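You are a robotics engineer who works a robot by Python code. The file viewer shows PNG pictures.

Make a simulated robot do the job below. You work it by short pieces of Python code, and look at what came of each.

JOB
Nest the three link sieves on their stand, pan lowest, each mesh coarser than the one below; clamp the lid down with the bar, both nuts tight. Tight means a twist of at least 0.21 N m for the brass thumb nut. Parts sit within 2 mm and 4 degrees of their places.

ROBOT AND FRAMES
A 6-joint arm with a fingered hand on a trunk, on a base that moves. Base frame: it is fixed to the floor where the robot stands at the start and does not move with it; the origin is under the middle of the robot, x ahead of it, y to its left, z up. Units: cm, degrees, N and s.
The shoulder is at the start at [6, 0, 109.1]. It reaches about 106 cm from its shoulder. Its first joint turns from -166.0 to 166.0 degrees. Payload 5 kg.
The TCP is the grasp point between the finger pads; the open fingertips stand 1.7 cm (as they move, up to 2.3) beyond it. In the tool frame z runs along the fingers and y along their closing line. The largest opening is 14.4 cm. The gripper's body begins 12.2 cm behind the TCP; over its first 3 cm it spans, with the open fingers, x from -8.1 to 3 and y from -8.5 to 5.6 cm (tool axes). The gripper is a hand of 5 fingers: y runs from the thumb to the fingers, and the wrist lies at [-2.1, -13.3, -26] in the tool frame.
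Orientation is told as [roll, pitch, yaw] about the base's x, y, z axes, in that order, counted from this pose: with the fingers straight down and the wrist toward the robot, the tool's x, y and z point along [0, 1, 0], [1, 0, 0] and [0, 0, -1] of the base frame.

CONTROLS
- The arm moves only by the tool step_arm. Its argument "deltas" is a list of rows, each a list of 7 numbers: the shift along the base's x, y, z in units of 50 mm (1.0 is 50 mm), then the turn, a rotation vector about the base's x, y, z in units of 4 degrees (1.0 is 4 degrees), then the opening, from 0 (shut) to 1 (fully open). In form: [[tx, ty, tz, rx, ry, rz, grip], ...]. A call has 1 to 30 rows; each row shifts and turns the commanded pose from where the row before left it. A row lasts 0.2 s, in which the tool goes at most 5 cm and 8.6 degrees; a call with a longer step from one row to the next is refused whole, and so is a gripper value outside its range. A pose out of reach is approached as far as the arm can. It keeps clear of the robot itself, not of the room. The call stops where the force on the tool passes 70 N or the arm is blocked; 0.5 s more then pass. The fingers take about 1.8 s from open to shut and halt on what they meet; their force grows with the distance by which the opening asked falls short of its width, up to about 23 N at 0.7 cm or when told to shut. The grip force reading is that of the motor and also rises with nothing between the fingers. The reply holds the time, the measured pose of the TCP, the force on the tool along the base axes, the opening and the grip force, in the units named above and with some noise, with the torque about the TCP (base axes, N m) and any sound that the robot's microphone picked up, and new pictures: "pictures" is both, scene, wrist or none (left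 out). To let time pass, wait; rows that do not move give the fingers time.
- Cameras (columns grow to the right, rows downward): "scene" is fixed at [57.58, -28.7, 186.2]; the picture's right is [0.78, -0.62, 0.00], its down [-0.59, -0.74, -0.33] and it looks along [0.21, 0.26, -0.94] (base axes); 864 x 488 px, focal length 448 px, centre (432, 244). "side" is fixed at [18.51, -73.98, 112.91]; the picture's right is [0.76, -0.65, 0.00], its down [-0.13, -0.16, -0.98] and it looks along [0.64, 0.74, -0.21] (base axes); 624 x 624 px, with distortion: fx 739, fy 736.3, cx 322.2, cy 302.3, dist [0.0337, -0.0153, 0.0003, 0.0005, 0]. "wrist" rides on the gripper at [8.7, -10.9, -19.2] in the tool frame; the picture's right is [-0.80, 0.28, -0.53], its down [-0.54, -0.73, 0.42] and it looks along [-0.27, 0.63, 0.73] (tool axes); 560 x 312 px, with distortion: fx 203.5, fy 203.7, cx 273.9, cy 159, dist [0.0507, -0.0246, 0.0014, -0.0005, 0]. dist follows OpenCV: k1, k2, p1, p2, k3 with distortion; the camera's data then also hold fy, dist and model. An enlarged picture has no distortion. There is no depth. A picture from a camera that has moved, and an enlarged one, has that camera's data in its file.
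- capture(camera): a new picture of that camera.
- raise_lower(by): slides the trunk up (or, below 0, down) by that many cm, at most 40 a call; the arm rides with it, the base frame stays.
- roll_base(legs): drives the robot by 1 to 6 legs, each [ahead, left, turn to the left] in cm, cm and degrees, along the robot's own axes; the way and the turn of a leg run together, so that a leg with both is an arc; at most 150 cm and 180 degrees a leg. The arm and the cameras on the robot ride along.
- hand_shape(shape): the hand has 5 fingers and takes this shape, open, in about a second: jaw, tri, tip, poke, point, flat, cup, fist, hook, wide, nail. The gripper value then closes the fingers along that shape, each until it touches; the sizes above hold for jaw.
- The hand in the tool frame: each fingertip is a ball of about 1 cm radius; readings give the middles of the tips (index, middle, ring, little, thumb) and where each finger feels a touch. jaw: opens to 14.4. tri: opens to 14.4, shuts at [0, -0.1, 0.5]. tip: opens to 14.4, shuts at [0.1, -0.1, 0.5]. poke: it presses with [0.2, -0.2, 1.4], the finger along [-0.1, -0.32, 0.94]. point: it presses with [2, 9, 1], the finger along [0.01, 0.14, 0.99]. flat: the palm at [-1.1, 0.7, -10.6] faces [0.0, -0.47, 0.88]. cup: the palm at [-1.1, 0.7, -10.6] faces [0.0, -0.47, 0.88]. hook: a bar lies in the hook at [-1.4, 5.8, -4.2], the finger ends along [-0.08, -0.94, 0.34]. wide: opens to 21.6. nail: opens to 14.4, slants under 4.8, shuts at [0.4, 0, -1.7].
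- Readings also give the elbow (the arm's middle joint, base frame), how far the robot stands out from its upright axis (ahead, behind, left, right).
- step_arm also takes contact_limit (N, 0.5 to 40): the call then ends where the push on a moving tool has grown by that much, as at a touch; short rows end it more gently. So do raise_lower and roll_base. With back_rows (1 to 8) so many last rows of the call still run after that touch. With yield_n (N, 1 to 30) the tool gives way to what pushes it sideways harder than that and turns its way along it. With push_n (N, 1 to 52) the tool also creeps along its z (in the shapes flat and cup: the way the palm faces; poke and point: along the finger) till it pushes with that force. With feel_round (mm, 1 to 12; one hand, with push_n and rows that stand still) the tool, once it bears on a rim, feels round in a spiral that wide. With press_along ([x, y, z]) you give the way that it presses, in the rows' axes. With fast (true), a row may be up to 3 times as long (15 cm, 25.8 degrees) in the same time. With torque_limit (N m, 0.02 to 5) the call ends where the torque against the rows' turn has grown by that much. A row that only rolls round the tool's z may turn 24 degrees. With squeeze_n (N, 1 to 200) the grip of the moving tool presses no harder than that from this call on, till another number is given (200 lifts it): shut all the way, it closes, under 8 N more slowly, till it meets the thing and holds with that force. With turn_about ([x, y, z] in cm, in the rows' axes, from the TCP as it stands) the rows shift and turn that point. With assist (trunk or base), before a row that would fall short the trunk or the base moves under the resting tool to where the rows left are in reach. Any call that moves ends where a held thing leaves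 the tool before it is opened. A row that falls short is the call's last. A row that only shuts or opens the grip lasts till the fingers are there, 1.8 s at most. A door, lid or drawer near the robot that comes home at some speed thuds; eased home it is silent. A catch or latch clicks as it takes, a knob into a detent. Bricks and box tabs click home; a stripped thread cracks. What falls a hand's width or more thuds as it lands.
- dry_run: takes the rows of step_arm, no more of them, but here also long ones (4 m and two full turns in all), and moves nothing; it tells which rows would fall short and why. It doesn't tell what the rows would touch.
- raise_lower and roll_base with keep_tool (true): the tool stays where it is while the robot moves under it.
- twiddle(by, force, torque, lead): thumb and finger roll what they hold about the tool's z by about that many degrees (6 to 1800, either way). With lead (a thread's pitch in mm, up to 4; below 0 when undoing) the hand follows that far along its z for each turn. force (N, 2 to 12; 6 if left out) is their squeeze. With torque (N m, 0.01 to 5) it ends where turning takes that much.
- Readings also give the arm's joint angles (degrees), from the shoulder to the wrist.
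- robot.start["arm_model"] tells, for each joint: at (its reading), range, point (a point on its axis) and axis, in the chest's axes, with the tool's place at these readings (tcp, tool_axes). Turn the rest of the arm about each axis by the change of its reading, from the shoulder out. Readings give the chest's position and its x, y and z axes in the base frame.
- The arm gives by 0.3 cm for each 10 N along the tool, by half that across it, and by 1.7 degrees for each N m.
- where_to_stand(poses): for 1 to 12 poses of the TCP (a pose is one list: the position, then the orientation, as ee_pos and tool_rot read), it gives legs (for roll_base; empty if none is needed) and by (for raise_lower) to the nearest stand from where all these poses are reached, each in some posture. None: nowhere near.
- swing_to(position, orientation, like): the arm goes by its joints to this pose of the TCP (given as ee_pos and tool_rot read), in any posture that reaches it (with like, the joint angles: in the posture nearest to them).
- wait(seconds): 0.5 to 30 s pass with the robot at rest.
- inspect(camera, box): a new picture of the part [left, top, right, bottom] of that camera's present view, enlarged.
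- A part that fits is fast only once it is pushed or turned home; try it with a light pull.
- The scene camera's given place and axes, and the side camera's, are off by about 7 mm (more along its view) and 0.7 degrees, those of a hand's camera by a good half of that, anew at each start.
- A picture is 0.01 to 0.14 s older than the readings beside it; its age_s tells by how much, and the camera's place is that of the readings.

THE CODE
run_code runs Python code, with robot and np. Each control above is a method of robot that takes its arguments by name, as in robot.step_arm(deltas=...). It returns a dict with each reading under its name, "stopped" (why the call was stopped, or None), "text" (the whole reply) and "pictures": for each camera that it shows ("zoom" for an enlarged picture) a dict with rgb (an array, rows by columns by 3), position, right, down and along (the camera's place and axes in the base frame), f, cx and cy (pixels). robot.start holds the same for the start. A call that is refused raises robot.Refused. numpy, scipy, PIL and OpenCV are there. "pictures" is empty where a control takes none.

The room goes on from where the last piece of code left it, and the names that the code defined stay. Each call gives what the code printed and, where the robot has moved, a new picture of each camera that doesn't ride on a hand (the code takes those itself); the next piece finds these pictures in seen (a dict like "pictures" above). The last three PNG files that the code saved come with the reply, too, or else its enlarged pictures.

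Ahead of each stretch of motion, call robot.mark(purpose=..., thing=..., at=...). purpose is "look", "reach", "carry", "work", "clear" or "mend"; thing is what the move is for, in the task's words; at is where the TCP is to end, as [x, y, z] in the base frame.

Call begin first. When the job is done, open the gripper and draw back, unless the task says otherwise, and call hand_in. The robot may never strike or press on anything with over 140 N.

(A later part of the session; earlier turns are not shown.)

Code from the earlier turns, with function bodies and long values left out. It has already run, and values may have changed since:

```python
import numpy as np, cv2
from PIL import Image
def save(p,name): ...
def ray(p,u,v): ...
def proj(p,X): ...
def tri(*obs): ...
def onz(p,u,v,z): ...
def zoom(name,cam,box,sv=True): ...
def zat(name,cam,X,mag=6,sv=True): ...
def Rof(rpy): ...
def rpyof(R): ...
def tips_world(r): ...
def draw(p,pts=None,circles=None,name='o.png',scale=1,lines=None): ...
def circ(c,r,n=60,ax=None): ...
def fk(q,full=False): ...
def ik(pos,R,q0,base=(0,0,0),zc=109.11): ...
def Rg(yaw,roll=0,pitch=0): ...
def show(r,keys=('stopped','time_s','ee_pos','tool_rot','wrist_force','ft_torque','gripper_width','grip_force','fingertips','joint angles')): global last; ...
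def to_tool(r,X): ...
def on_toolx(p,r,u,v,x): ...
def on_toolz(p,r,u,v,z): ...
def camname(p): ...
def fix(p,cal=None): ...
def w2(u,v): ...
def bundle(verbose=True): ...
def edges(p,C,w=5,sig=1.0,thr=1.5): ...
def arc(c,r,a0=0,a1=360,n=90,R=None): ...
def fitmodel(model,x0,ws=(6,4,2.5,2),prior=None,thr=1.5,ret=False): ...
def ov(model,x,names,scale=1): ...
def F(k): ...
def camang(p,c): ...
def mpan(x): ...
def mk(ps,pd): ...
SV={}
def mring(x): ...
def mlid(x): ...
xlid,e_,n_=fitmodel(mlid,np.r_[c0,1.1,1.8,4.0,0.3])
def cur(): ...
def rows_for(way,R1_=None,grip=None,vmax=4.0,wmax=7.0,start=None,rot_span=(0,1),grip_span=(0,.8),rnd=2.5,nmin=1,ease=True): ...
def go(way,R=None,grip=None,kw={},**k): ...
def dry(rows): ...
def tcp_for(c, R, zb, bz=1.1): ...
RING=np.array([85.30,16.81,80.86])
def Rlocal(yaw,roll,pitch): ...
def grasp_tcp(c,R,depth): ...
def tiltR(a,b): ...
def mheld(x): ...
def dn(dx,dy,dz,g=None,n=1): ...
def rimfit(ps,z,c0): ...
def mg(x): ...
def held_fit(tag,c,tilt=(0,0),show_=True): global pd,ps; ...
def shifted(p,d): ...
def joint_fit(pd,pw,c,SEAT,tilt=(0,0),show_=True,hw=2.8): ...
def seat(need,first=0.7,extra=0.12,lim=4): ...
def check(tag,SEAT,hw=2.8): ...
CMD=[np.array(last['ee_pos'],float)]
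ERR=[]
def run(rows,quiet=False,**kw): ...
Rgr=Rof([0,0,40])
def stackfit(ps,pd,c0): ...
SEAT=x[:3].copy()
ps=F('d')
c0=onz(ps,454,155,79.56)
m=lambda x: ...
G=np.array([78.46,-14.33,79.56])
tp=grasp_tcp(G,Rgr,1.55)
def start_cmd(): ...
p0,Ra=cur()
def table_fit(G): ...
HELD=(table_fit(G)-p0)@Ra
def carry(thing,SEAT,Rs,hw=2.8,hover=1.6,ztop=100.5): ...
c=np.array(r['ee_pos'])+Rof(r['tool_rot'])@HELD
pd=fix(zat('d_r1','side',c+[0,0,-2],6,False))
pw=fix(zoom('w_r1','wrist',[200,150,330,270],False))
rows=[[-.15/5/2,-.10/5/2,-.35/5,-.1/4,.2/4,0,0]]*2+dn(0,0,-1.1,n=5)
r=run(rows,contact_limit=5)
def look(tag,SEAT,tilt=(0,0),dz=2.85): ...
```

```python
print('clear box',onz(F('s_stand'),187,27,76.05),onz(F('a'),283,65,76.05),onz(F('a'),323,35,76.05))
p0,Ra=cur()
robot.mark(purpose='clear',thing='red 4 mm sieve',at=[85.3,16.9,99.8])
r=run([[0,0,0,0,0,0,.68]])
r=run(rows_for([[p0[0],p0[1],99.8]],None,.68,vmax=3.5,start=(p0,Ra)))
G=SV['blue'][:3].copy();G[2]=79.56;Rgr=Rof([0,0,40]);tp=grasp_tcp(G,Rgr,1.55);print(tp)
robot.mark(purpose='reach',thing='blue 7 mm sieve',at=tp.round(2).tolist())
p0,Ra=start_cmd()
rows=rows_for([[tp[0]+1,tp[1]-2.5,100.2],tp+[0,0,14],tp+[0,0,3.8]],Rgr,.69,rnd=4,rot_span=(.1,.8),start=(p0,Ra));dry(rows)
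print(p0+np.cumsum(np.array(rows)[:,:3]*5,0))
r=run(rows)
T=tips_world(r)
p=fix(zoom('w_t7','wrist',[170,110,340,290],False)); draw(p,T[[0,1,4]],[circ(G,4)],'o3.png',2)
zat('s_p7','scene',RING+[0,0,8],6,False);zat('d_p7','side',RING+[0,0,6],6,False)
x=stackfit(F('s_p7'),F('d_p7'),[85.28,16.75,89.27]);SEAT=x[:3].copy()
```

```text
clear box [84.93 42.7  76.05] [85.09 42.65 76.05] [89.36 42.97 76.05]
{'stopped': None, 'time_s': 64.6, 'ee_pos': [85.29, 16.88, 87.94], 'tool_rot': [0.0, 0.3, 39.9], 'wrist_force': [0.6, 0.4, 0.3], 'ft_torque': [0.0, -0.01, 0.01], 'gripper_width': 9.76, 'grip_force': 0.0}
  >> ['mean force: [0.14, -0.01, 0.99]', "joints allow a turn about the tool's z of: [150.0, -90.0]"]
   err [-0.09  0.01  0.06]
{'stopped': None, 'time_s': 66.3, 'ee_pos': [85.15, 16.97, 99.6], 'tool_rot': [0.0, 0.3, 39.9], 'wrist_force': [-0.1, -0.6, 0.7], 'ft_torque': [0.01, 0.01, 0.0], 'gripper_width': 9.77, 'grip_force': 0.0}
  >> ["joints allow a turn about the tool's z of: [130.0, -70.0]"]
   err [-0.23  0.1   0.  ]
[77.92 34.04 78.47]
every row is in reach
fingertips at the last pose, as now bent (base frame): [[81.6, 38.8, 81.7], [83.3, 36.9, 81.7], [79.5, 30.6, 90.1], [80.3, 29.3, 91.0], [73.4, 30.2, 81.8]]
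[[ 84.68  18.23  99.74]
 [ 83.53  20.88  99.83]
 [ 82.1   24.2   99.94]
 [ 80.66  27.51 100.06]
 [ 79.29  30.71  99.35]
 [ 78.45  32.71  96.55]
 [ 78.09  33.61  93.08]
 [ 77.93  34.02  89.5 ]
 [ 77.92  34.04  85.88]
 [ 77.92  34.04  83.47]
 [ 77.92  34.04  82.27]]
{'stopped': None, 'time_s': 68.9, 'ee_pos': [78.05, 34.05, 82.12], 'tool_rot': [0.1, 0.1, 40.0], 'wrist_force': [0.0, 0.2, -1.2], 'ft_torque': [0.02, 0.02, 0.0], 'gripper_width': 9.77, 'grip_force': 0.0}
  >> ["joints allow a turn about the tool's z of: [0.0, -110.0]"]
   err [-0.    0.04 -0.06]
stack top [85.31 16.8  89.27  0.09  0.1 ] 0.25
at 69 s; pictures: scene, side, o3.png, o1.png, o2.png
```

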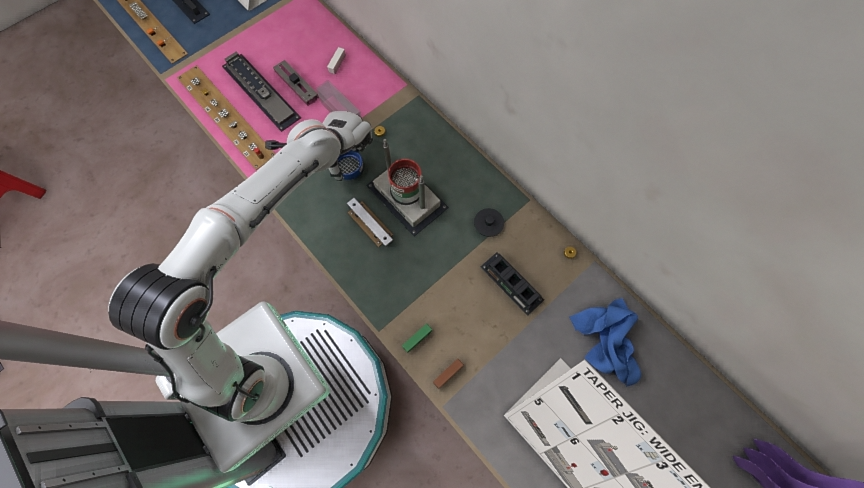

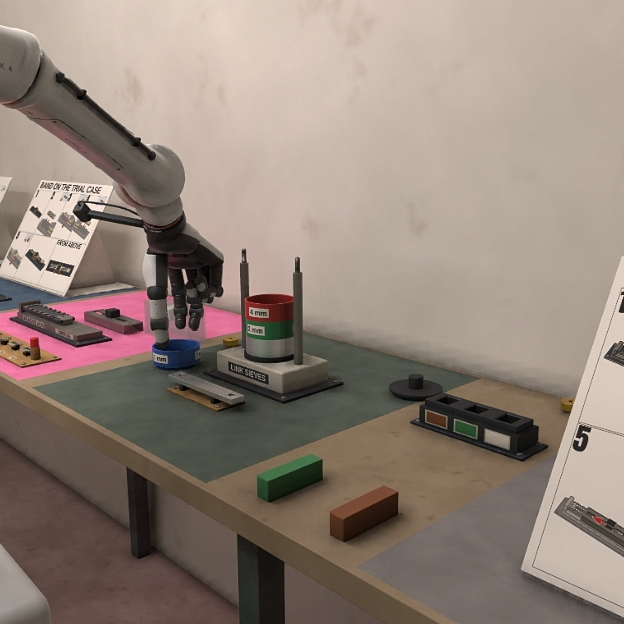

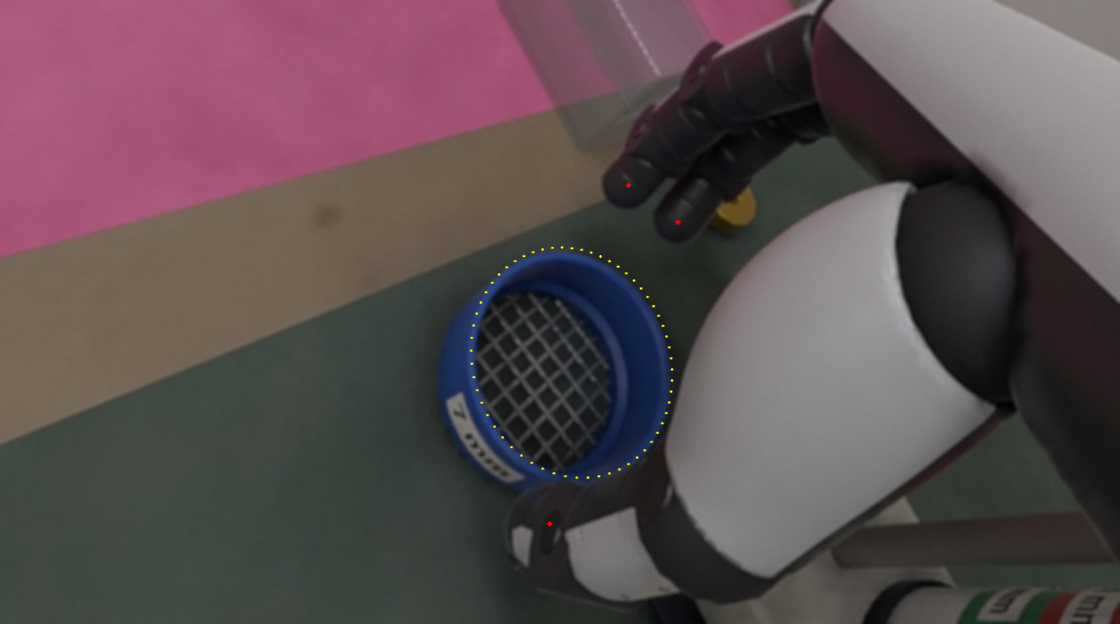

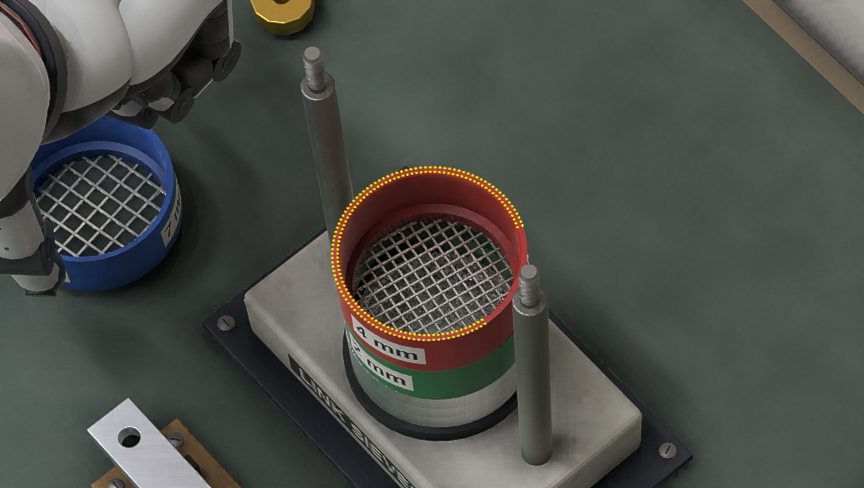

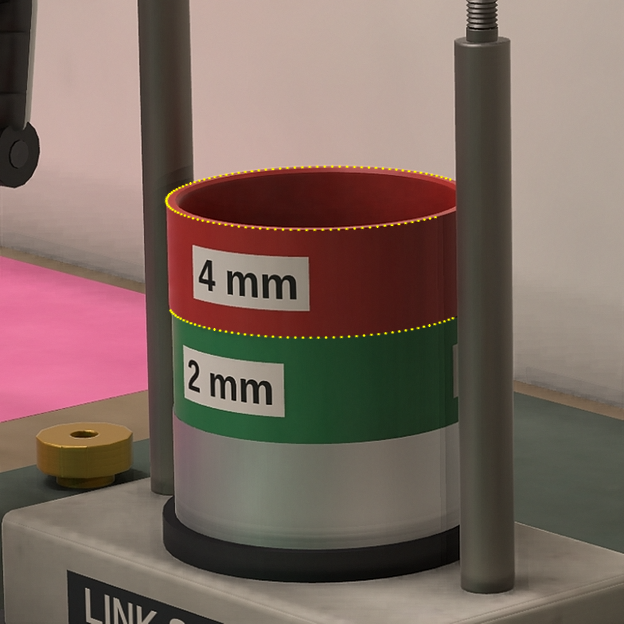

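```python
G=G+[-.05,-.1,0];tp=grasp_tcp(G,Rgr,1.55)
r=go([tp],None,vmax=1.0,start=start_cmd(),kw=dict(contact_limit=6))
assert not r['stopped']
r=run([[0,0,0,0,0,0,0.0]]*2,squeeze_n=16)
assert 6.8<r['gripper_width']<7.9
p0,Ra=cur()
print((table_fit(G)-p0)@Ra)
HELD=np.array([-0.03,-0.03,p0[2]-79.56])
r=carry('blue 7 mm sieve',SEAT,Rof([0,0,40]))
c=np.array(r['ee_pos'])+Rof(r['tool_rot'])@HELD
pd=fix(zat('d_b1','side',c+[0,0,-2],6,False));pw=fix(zoom('w_b1','wrist',[200,150,330,270],False))
x,need=joint_fit(pd,pw,c,SEAT)
```

```text
{'stopped': None, 'time_s': 70.9, 'ee_pos': [77.95, 33.96, 78.42], 'tool_rot': [0.1, 0.1, 40.0], 'wrist_force': [0.7, 0.7, -0.7], 'ft_torque': [0.03, -0.02, 0.03], 'gripper_width': 9.77, 'grip_force': 0.1}
  >> ["joints allow a turn about the tool's z of: [0.0, 0.0]"]
   err [-0.04  0.07  0.  ]
{'stopped': None, 'time_s': 73.0, 'ee_pos': [77.95, 33.97, 78.44], 'tool_rot': [0.1, 0.1, 40.0], 'wrist_force': [0.2, -0.3, 0.3], 'ft_torque': [0.0, 0.04, 0.0], 'gripper_width': 7.07, 'grip_force': 16.4}
  >> ['mean force: [0.06, 0.09, 0.17]', 'touch: [[1.06, 3.57, 0.53], [-1.0, 3.59, 0.54], -, -, [0.12, -4.04, 0.43]]', "joints allow a turn about the tool's z of: [0.0, 0.0]"]
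   err [-0.04  0.08  0.02]
[77.84 33.95] 0.22 [77.86 33.87 79.56]
[ 0.06 -0.1  -1.12]
[85.31 16.84 90.95]
[[ 78.64  32.28  91.46]
 [ 79.05  31.32  95.47]
 [ 79.5   30.29  99.45]
 [ 80.69  27.55 102.09]
 [ 82.32  23.76 102.3 ]
 [ 83.96  19.96 102.25]
 [ 85.02  17.52 101.65]
 [ 85.31  16.84 100.5 ]
 [ 85.31  16.84  99.51]]
{'stopped': None, 'time_s': 76.7, 'ee_pos': [85.34, 16.81, 92.56], 'tool_rot': [0.1, -0.1, 39.9], 'wrist_force': [-0.1, 0.1, -1.2], 'ft_torque': [-0.03, 0.02, 0.02], 'gripper_width': 7.01, 'grip_force': 15.6}
  >> ['touch: [[1.1, 3.7, 0.58], [-1.1, 3.68, 0.48], -, -, [0.13, -4.04, 0.37]]', "joints allow a turn about the tool's z of: [150.0, -80.0]"]
   err [-0.05  0.04 -0.  ]
fit [85.31 16.79 93.69 -0.03 -0.3  -0.35 -0.01  0.57] 0.23 243 pred [85.34 16.76 93.68]
skirt [85.33 16.79 90.39] seat [85.31 16.8  89.27] need [-0.02  0.   -1.61]
at 77 s; pictures: scene, side, o3.png, o1.png
```

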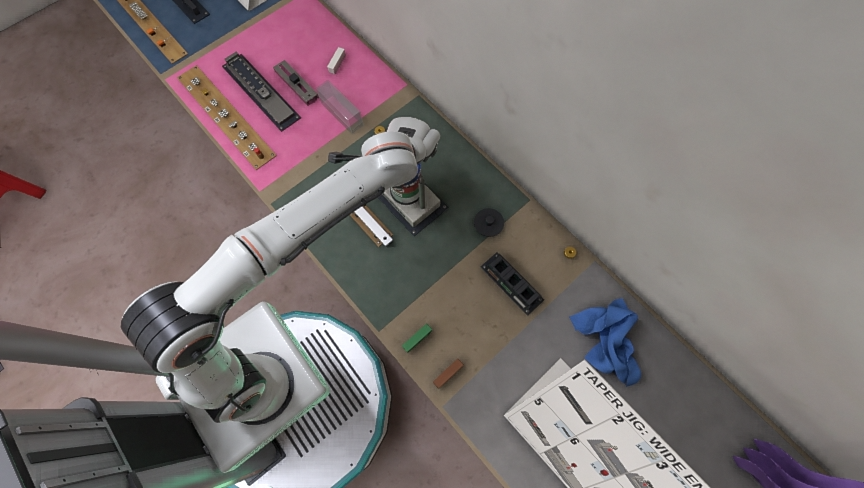

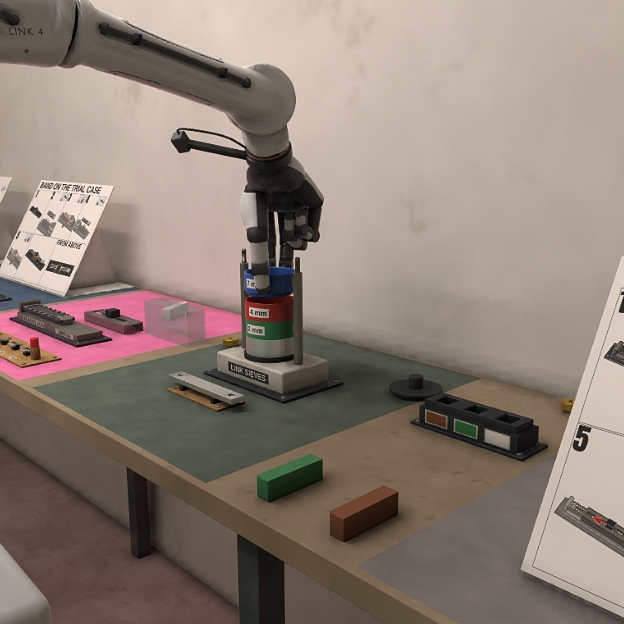

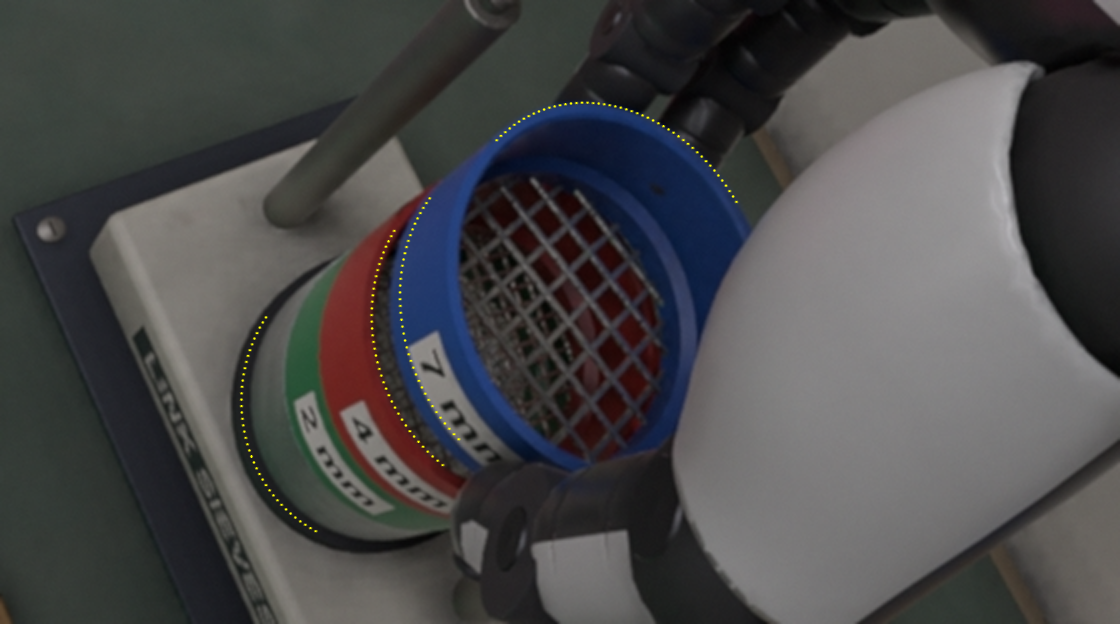

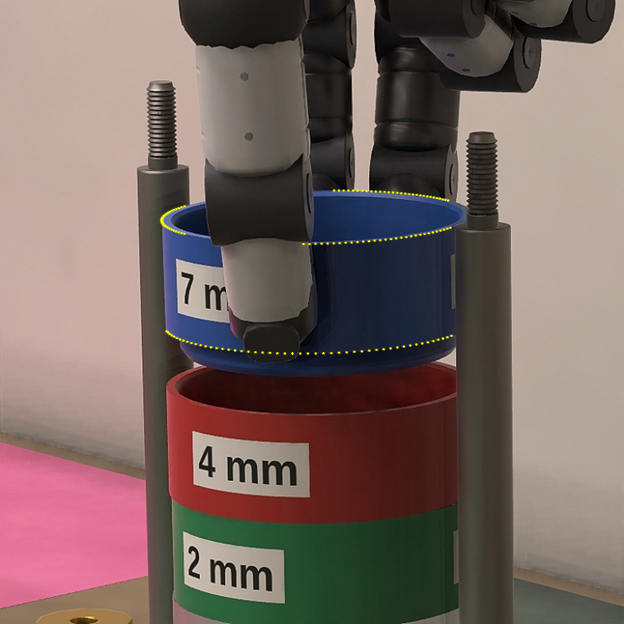

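```python
def joint_fit(pd,pw,c,SEAT,tilt=(0,0),show_=True,hw=2.8):
    def m(x):
        c=x[:3];a=camang(pd,c);R=tiltR(x[3],x[4]);w=shifted(pw,np.r_[x[5:7],0])
        return [(pd,arc(c,4.0,a-5,a+60,30,R)),(pd,arc(c,4.0,a+120,a+175,30,R)),(pd,arc(c,4.0,a+240,a+305,30,R)),(pd,arc(c-R@[0,0,hw],4.0,a-80,a+60,50,R)),
                (w,arc(c,4.0,5,115,50,R)),(w,arc(c-R@[0,0,hw],4.0,120,205,40,R)),(w,arc(SEAT,4.0,125,212,40)),(w,arc(RING-[0,0,.8],4.3,125,220,40))]
    out=[]
    for sx in (-.2,0,.2):
        x,e_,n_=fitmodel(m,np.r_[c,tilt,sx,0],prior=[.3,.3,.3,2,2,.15,.15],ws=(3,2,2,1.5));print('fit',x,e_,n_);out.append((e_/n_,x))
    x=min(out,key=lambda t:t[0])[1]
    sk=x[:3]-tiltR(x[3],x[4])@[0,0,hw+.5];print('pred',c,'skirt',sk,'seat',SEAT,'need',SEAT+[0,0,-.5]-sk)
    if show_:
        M=m(x);draw(M[4][0],None,[C[:,0] for p,C in M[4:]],'o3.png',2)
    return x,SEAT+[0,0,-.5]-sk
x,need=joint_fit(pd,pw,c,SEAT)
```

```text
fit [85.4  16.92 93.66 -0.   -0.34 -0.1   0.07] 0.24 211
fit [85.27 16.72 93.7  -0.05 -0.31 -0.1   0.06] 0.21 216
fit [85.24 16.7  93.71 -0.03 -0.27  0.15  0.01] 0.24 298
pred [85.34 16.76 93.68] skirt [85.25 16.7  90.41] seat [85.31 16.8  89.27] need [ 0.06  0.09 -1.63]
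at 77 s; pictures: o3.png
```

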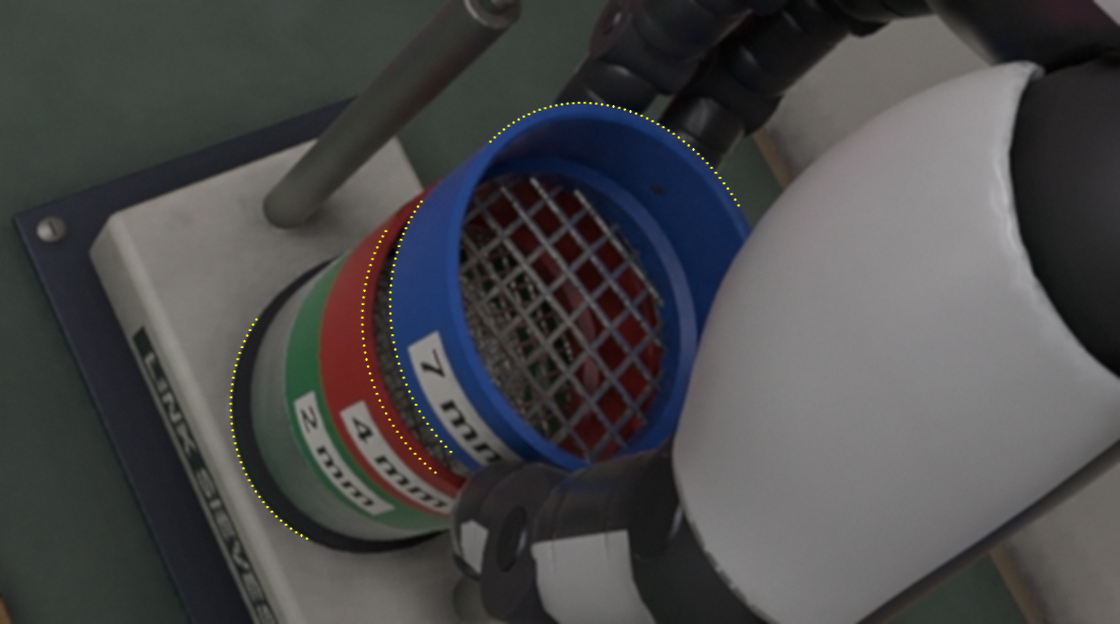

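```python
rows=dn(.08,.09,-.7,n=2)+dn(0,0,-1.08,n=5)
r=run(rows,contact_limit=5)
x,need=look('b2',SEAT)
```

```text
{'stopped': None, 'time_s': 78.5, 'ee_pos': [85.39, 16.81, 90.88], 'tool_rot': [0.1, 0.0, 39.9], 'wrist_force': [-0.3, -0.4, 1.2], 'ft_torque': [-0.02, 0.04, 0.02], 'gripper_width': 6.98, 'grip_force': 15.9}
  >> ['touch: [[1.12, 3.73, 0.63], [-1.13, 3.73, 0.57], -, -, [0.09, -4.1, 0.36]]', "joints allow a turn about the tool's z of: [150.0, -80.0]"]
   err [-0.08 -0.05  0.1 ]
fit [85.31 16.81 92.08  0.21  0.   -0.14  0.02] 0.03 198
fit [85.3  16.8  92.09  0.21  0.    0.12 -0.01] 0.25 308
fit [85.3  16.81 92.09  0.21  0.    0.12 -0.01] 0.25 308
pred [85.31 16.8  92.12] skirt [85.31 16.82 88.78] seat [85.31 16.8  89.27] need [ 0.   -0.03 -0.01]
at 79 s; pictures: scene, side, o1.png
```

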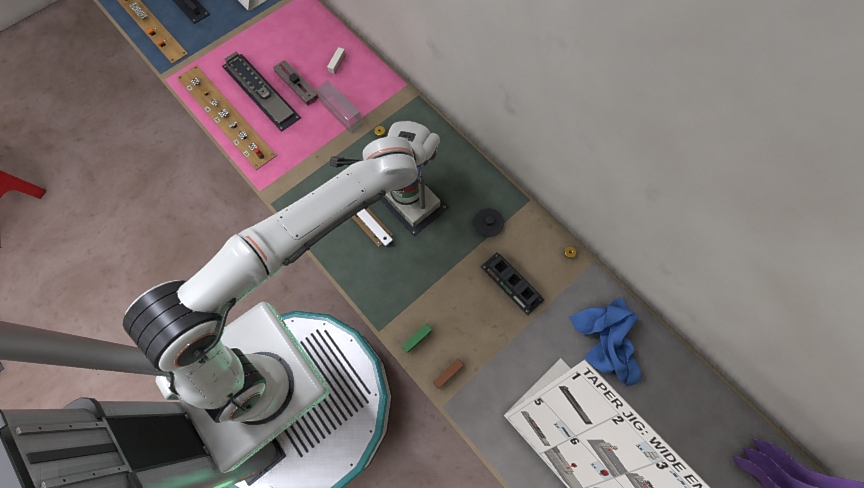

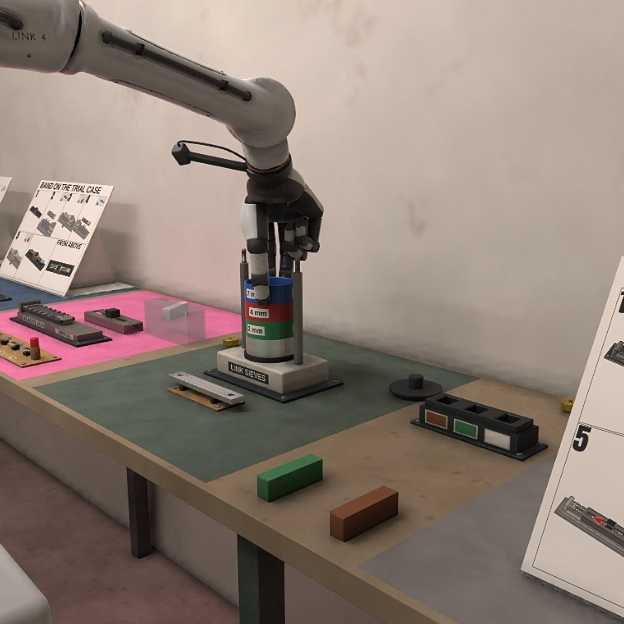

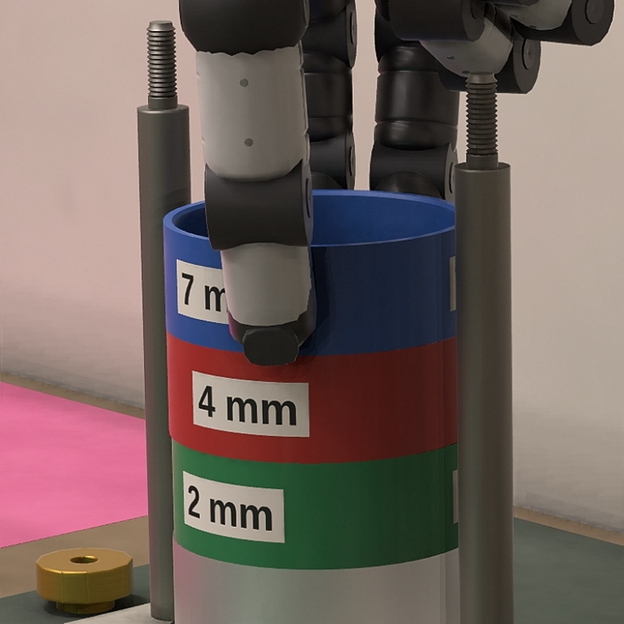

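```python
p0,Ra=cur()
robot.mark(purpose='clear',thing='blue 7 mm sieve',at=[85.4,16.8,99.8])
r=run([[0,0,0,0,0,0,.68]])
r=run(rows_for([[p0[0],p0[1],99.8]],None,.68,vmax=3.5,start=(p0,Ra)))
LID=xlid[:3].copy();Rl=Rof([0,0,20]);tp=np.array([LID[0],LID[1],78.68])+Rl@[0,0.12,0];print(tp)
robot.mark(purpose='reach',thing='lid',at=tp.round(2).tolist())
p0,Ra=start_cmd()
rows=rows_for([[tp[0]-1.5,tp[1]+2.5,100.0],tp+[0,0,13],tp+[0,0,2.8]],Rl,.30,rnd=4,rot_span=(.1,.8),grip_span=(.1,.7),start=(p0,Ra));dry(rows)
print(p0+np.cumsum(np.array(rows)[:,:3]*5,0))
r=run(rows);print(r['fingertips'])
T=tips_world(r)
p=fix(zoom('w_t8','wrist',[200,140,330,260],False)); draw(p,T[[0,1,4]],[circ(LID,1.1,20),circ(LID-[0,0,1.78],4)],'o3.png',2)
zat('s_p8','scene',RING+[0,0,11],6,False);zat('d_p8','side',RING+[0,0,10],6,False)
x=stackfit(F('s_p8'),F('d_p8'),[85.31,16.8,92.07]);SEAT=x[:3].copy()
p=fix(zat('d_t8','side',LID+[0,0,1],6,False)); draw(p,T,[circ(t,0.9,30,t-p['position']) for t in T[[0,1,4]]],'o1.png',1)
```

```text
{'stopped': None, 'time_s': 80.2, 'ee_pos': [85.31, 16.8, 90.83], 'tool_rot': [0.1, -0.1, 39.9], 'wrist_force': [0.4, -0.6, -0.8], 'ft_torque': [0.0, 0.0, -0.01], 'gripper_width': 9.85, 'grip_force': 0.0}
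  >> ['mean force: [0.18, -0.14, 0.56]', "joints allow a turn about the tool's z of: [150.0, -80.0]"]
   err [-0.16 -0.06  0.05]
{'stopped': None, 'time_s': 81.3, 'ee_pos': [85.25, 16.94, 99.85], 'tool_rot': [0.1, -0.1, 39.9], 'wrist_force': [0.7, -0.6, -0.6], 'ft_torque': [0.0, 0.01, -0.03], 'gripper_width': 9.85, 'grip_force': 0.1}
  >> ["joints allow a turn about the tool's z of: [130.0, -70.0]"]
   err [-0.22  0.08  0.15]
[97.71 -2.78 78.68]
every row is in reach
fingertips at the last pose, as now bent (base frame): [[102.9, 0.4, 80.8], [103.7, -1.9, 80.8], [98.0, -6.4, 89.2], [98.5, -8.1, 90.2], [92.0, -4.9, 81.0]]
[[86.15 15.6  99.79]
 [87.75 13.06 99.82]
 [89.76  9.89 99.87]
 [91.77  6.73 99.91]
 [93.78  3.56 99.95]
 [95.71  0.5  99.2 ]
 [96.88 -1.4  96.28]
 [97.43 -2.32 92.69]
 [97.69 -2.75 88.98]
 [97.71 -2.78 85.23]
 [97.71 -2.78 82.73]
 [97.71 -2.78 81.48]]
{'stopped': None, 'time_s': 84.6, 'ee_pos': [97.69, -2.7, 81.47], 'tool_rot': [-0.3, 0.1, 20.2], 'wrist_force': [-0.4, 0.4, -0.1], 'ft_torque': [-0.02, -0.02, 0.03], 'gripper_width': 4.27, 'grip_force': 0.0}
  >> ["joints allow a turn about the tool's z of: [130.0, -60.0]"]
   err [-0.15  0.09  0.06]
[[1.2, 3.16, 0.54], [-1.26, 3.18, 0.6], [-3.49, -0.92, -7.9], [-5.21, -1.14, -8.69], [0.12, -3.31, 0.49]]
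stack top [85.29 16.79 92.08  0.08  0.12] 0.25
at 85 s; pictures: scene, side, o3.png, o2.png, o1.png
```

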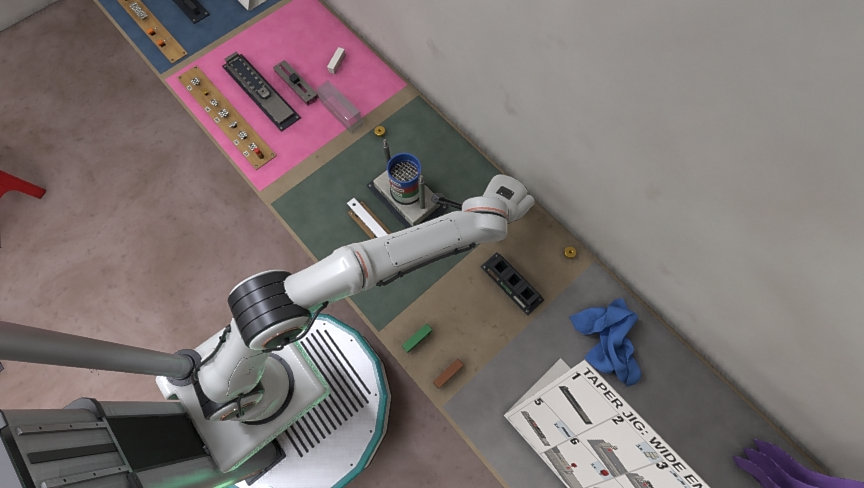

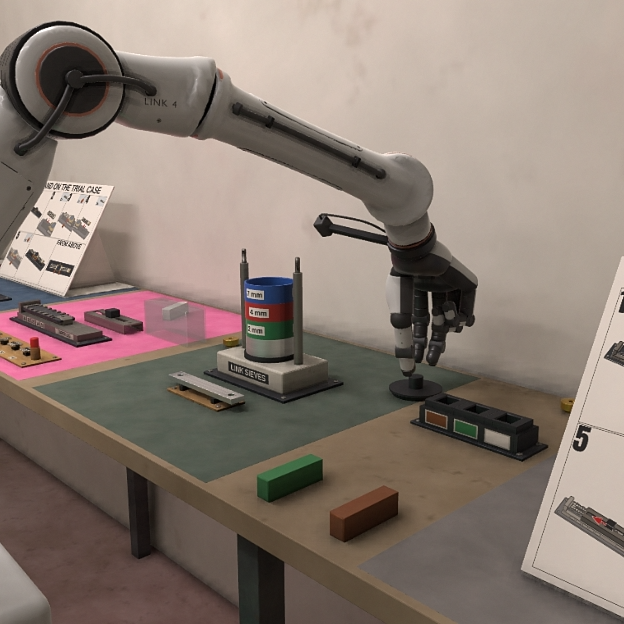

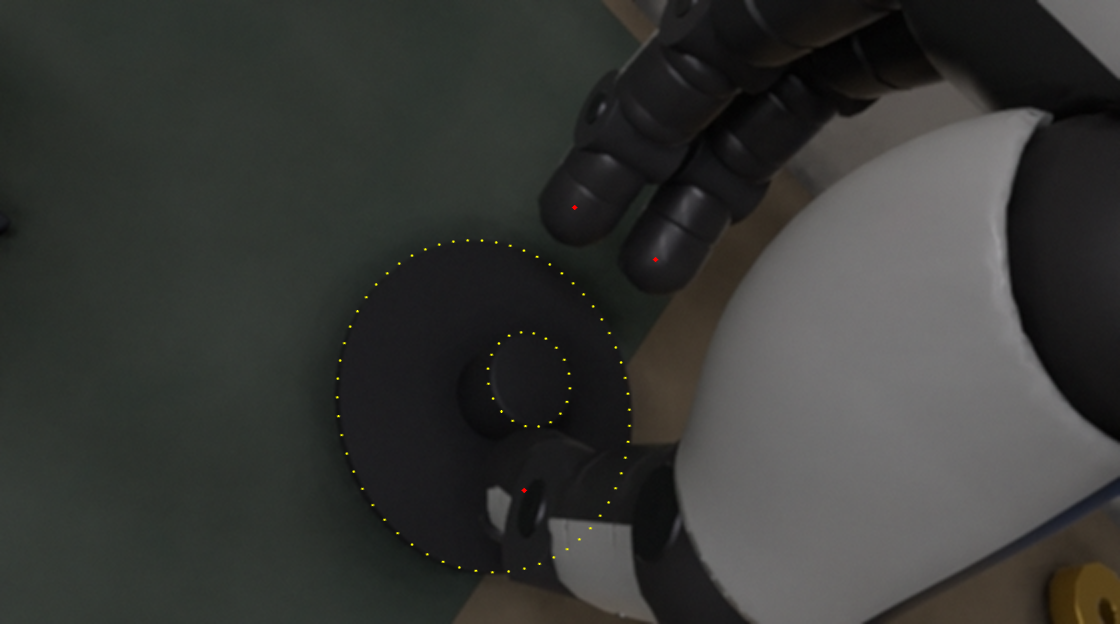

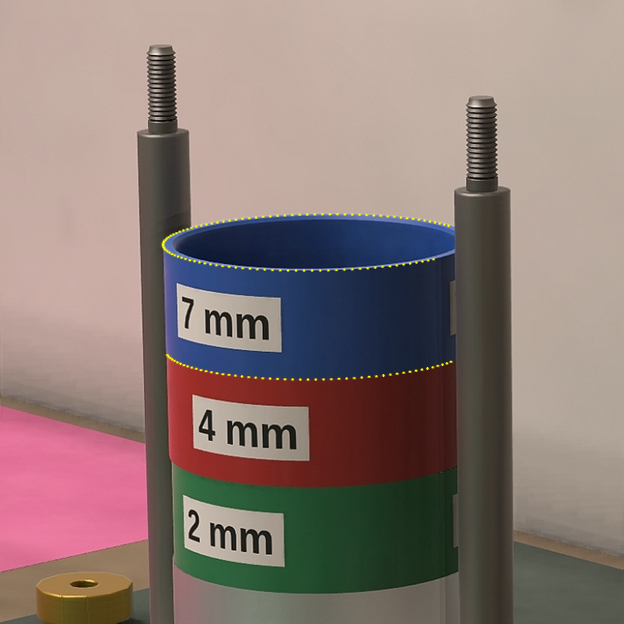

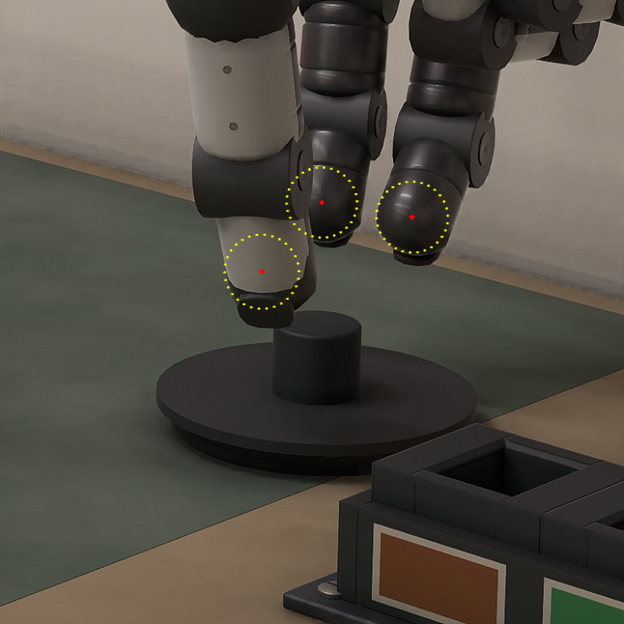

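```python
tp[2]=78.76
r=go([tp],None,vmax=0.8,start=start_cmd(),kw=dict(contact_limit=4))
r=run([[0,0,0,0,0,0,0.0]]*2,squeeze_n=14);print(r['fingertips'])
p0,Ra=cur()
pd=fix(zat('d_l1','side',LID,6,False));pw=fix(zoom('w_l1','wrist',[200,150,330,270],False))
def mlid2(x):
    c=x[:3];a=camang(pd,c);R=tiltR(x[3],x[4])
    return [(pd,arc(c,4.0,a-110,a-50,30,R)),(pd,arc(c,4.0,a+0,a+115,50,R)),(pd,arc(c-R@[0,0,.3],4.0,a-80,a+15,40,R))]
x,e_,n_=fitmodel(mlid2,np.r_[LID-[0,0,1.78],0,0],prior=[.15,.15,.1,2,2],ws=(6,4,2));print(x,e_,LID)
ov(mlid2,x,['o1.png']);save(pw,'o2.png')
HELD=(x[:3]-p0)@Ra;print(HELD)
```

```text
{'stopped': None, 'time_s': 86.2, 'ee_pos': [97.81, -2.74, 78.92], 'tool_rot': [-0.3, 0.1, 20.2], 'wrist_force': [-0.8, -0.3, 0.9], 'ft_torque': [0.03, 0.07, 0.01], 'gripper_width': 4.27, 'grip_force': 0.0}
  >> ['touch: [-, -, -, -, [0.48, -3.69, 1.68]]', "joints allow a turn about the tool's z of: [10.0, -70.0]"]
   err [-0.06  0.06  0.25]
{'stopped': None, 'time_s': 88.1, 'ee_pos': [97.78, -2.77, 78.92], 'tool_rot': [-0.2, 0.2, 20.1], 'wrist_force': [0.7, -0.8, 0.5], 'ft_torque': [-0.02, -0.01, 0.03], 'gripper_width': 1.33, 'grip_force': 13.9}
  >> ['mean force: [-0.25, 0.19, 2.29]', 'touch: [[0.63, 0.95, 0.59], [-0.68, 0.86, 0.68], -, -, [0.11, -1.4, 0.74]]', "joints allow a turn about the tool's z of: [10.0, -70.0]"]
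   err [-0.09  0.03  0.25]
[[1.24, 1.45, 0.57], [-1.24, 1.46, 0.47], [-3.49, -0.92, -8.08], [-5.1, -1.13, -9.04], [0.03, -1.84, 0.41]]
[97.73 -2.82 77.03  0.12  0.05] 0.07 [97.6  -2.82 78.78]
[-0.02 -0.06  1.89]
at 88 s; pictures: scene, side, o1.png, o2.png
```

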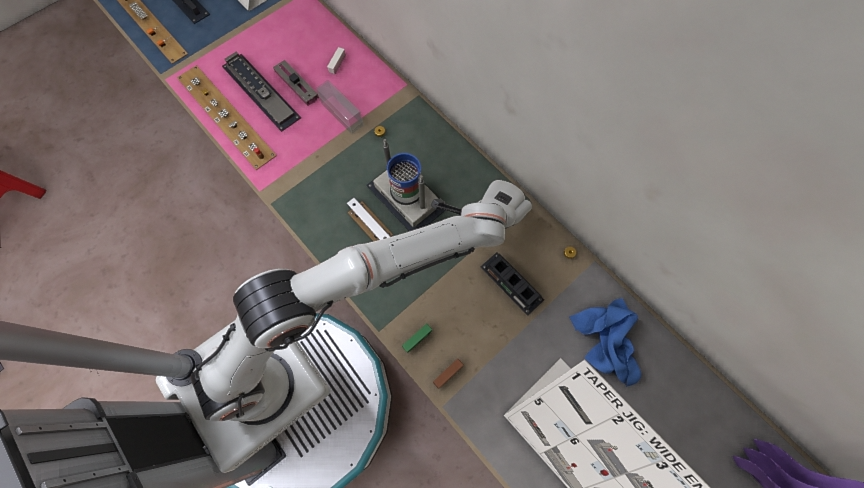

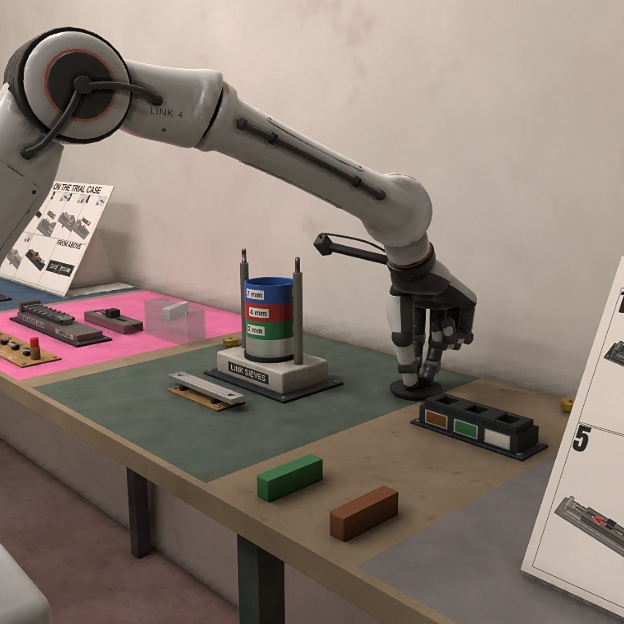

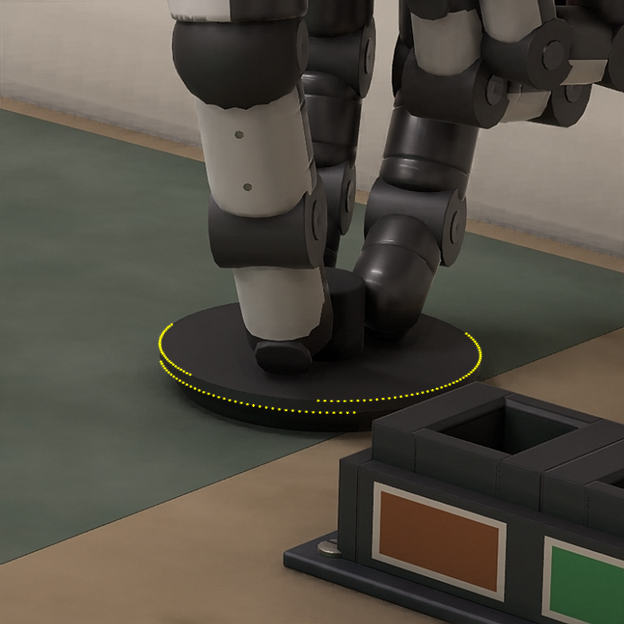

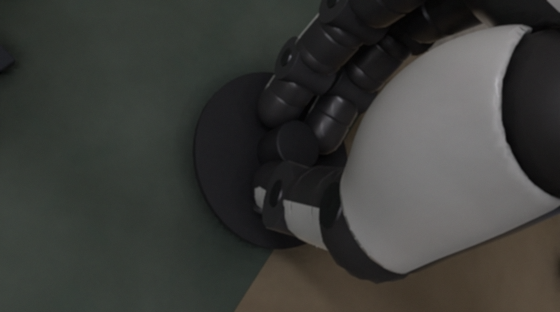

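```python
ERR[:]=[np.array([-.11,.03,.03])]
r=carry('lid',SEAT,Rof([0,0,20]),hw=0.3,hover=1.6,ztop=100.0)
c=np.array(r['ee_pos'])+Rof(r['tool_rot'])@HELD
def lid_fit(tag,c,SEAT,tilt=(0,0)):
    pd=fix(zat('d_'+tag,'side',c+[0,0,-1],6,False));pw=fix(zoom('w_'+tag,'wrist',[200,150,330,270],False))
    def m(x):
        c=x[:3];a=camang(pd,c);R=tiltR(x[3],x[4]);w=shifted(pw,np.r_[x[5:7],0]);b=camang(pw,c)
        return [(pd,arc(c,4.0,a-120,a-45,30,R)),(pd,arc(c,4.0,a+0,a+60,30,R)),(pd,arc(c-R@[0,0,.3],4.0,a-80,a+60,50,R)),
                (w,arc(c-R@[0,0,.3],4.0,b-75,b+50,50,R)),(w,arc(SEAT-[0,0,2.8],4.0,b-55,b+45,40)),(w,arc(RING-[0,0,.8],4.3,b-45,b+45,40))]
    out=[]
    for sx in (-.15,0,.15):
        x,e_,n_=fitmodel(m,np.r_[c,tilt,sx,0],prior=[.3,.3,.3,2,2,.15,.15],ws=(5,3,2,1.5));print('fit',x,e_,n_);out.append((e_/n_,x))
    x=min(out,key=lambda t:t[0])[1];sk=x[:3]-tiltR(x[3],x[4])@[0,0,.8];need=SEAT+[0,0,-.5]-sk;print('pred',c,'need',need)
    M=m(x);draw(M[3][0],None,[C[:,0] for p,C in M[3:]],'o3.png',2);draw(pd,None,[C[:,0] for p,C in M[:3]],'o1.png')
    return x,need
x,need=lid_fit('l2',c,SEAT)
```

```text
[85.34 16.83 94.28]
[[ 96.12  -0.18  90.39]
 [ 95.14   1.36  93.78]
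 [ 94.16   2.9   97.17]
 [ 92.99   4.75 100.3 ]
 [ 91.12   7.7  101.75]
 [ 89.06  10.95 101.8 ]
 [ 87.    14.2  101.73]]
{'stopped': None, 'time_s': 91.9, 'ee_pos': [85.24, 17.0, 95.89], 'tool_rot': [0.4, -0.2, 20.0], 'wrist_force': [0.5, -0.2, -1.7], 'ft_torque': [-0.01, 0.0, 0.02], 'gripper_width': 1.27, 'grip_force': 13.8}
  >> ['touch: [[0.64, 0.93, 0.46], [-0.71, 0.91, 0.48], -, -, [0.0, -1.12, 0.46]]', "joints allow a turn about the tool's z of: [120.0, -100.0]"]
   err [-0.21  0.2   0.04]
fit [85.24 16.99 94.05  2.77 -0.47  0.05 -0.02] 0.44 194
fit [85.23 16.98 94.07  3.07 -0.64  0.05 -0.02] 0.42 198
fit [85.14 16.97 94.    1.86 -0.29  0.05 -0.02] 0.47 193
pred [85.2  16.97 94.  ] need [ 0.05 -0.24 -1.69]
at 92 s; pictures: scene, side, o3.png, o1.png
```

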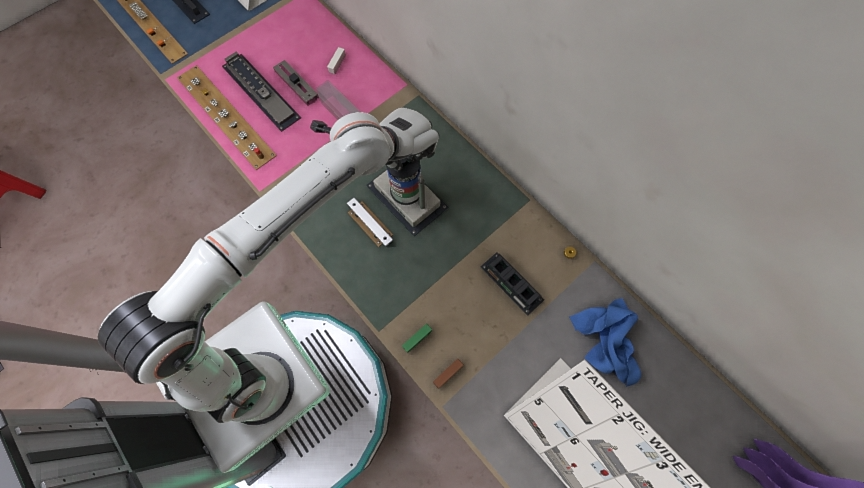

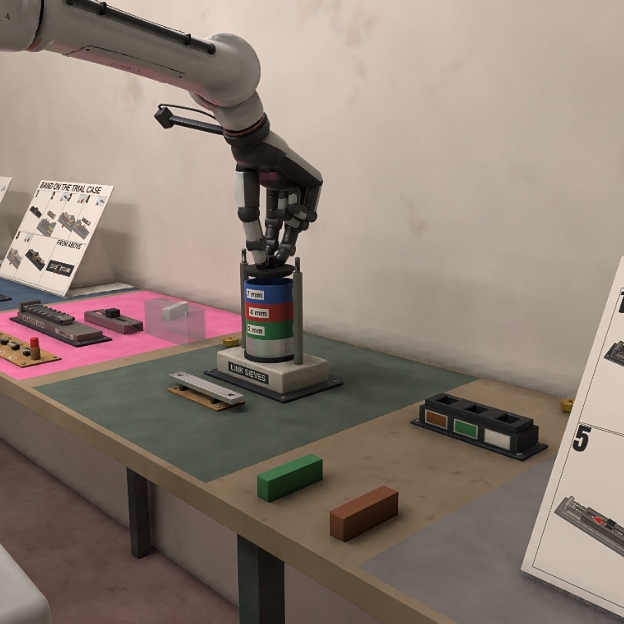

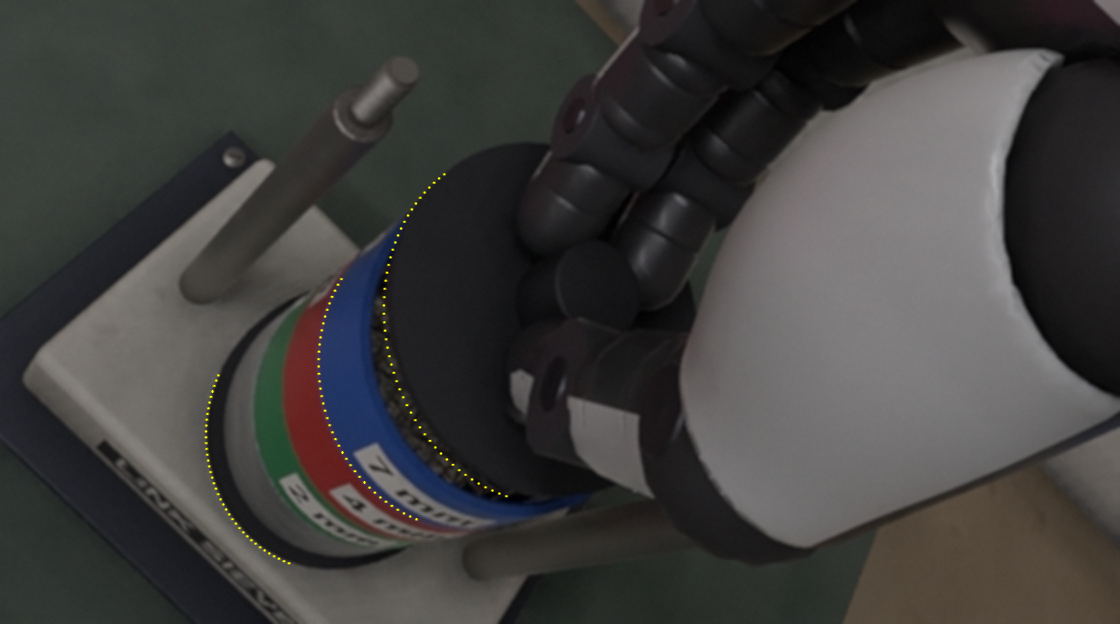

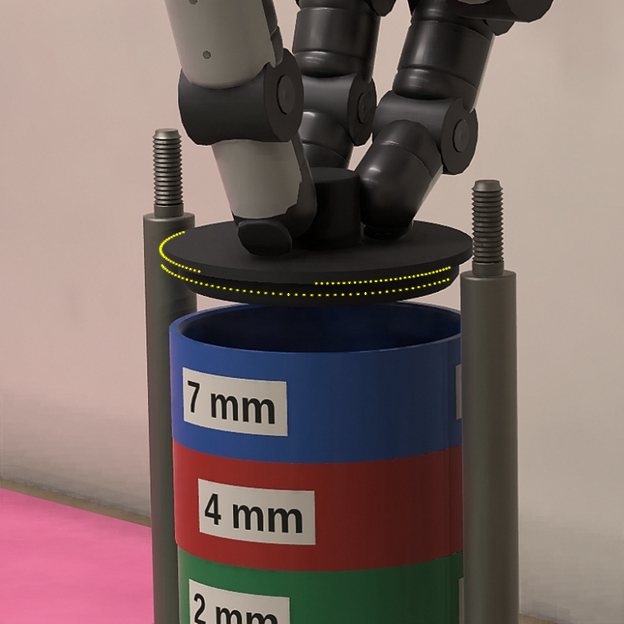

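```python
pd=F('d_l2');pw=F('w_l2')
im=Image.fromarray(pd['rgb']).crop((140,190,500,370)).resize((1440,720),Image.BICUBIC).point(lambda v:int(255*(v/255)**.55));im.save('o2.png')
def m(x):
    c=x[:3];a=camang(pd,c);R=tiltR(x[3],x[4]);w=shifted(pw,np.r_[x[5:7],0]);b=camang(pw,c)
    return [(pd,arc(c,4.0,a-135,a+140,90,R)),(pd,arc(c-R@[0,0,.3],4.0,a-70,a+70,50,R)),(pd,arc(c-R@[0,0,x[7]],x[8],a-50,a+60,40,R)),
            (w,arc(c-R@[0,0,.3],4.0,b-75,b+50,50,R)),(w,arc(c,4.0,b-110,b-80,20,R)),(w,arc(SEAT-[0,0,2.8],4.0,b-55,b+45,40)),(w,arc(RING-[0,0,.8],4.3,b-45,b+45,40))]
c0=onz(pd,316.5,245,94.17);o,d_=ray(pd,316.5,245);c0=o+d_*((c-o)@d_);print(c0)
x,e_,n_=fitmodel(m,np.r_[c0,-1.2,-1.4,.05,0,.95,3.55],prior=[.3,.3,.3,2,2,.15,.15,.1,.1],ws=(4,3,2,1.5),thr=.8);print(x,e_,n_)
sk=x[:3]-tiltR(x[3],x[4])@[0,0,.8];need=SEAT+[0,0,-.5]-sk;print('pred',c,'need',need)
M=m(x);draw(M[3][0],None,[C[:,0] for p,C in M[3:]],'o3.png',2);draw(pd,None,[C[:,0] for p,C in M[:3]],'o1.png',2)
```

```text
[85.26 16.96 94.17]
[85.32 16.99 94.24  1.12 -0.39  0.06 -0.03  1.    3.49] 0.25 326
pred [85.2  16.97 94.  ] need [-0.03 -0.21 -1.86]
at 92 s; pictures: o2.png, o3.png, o1.png
```

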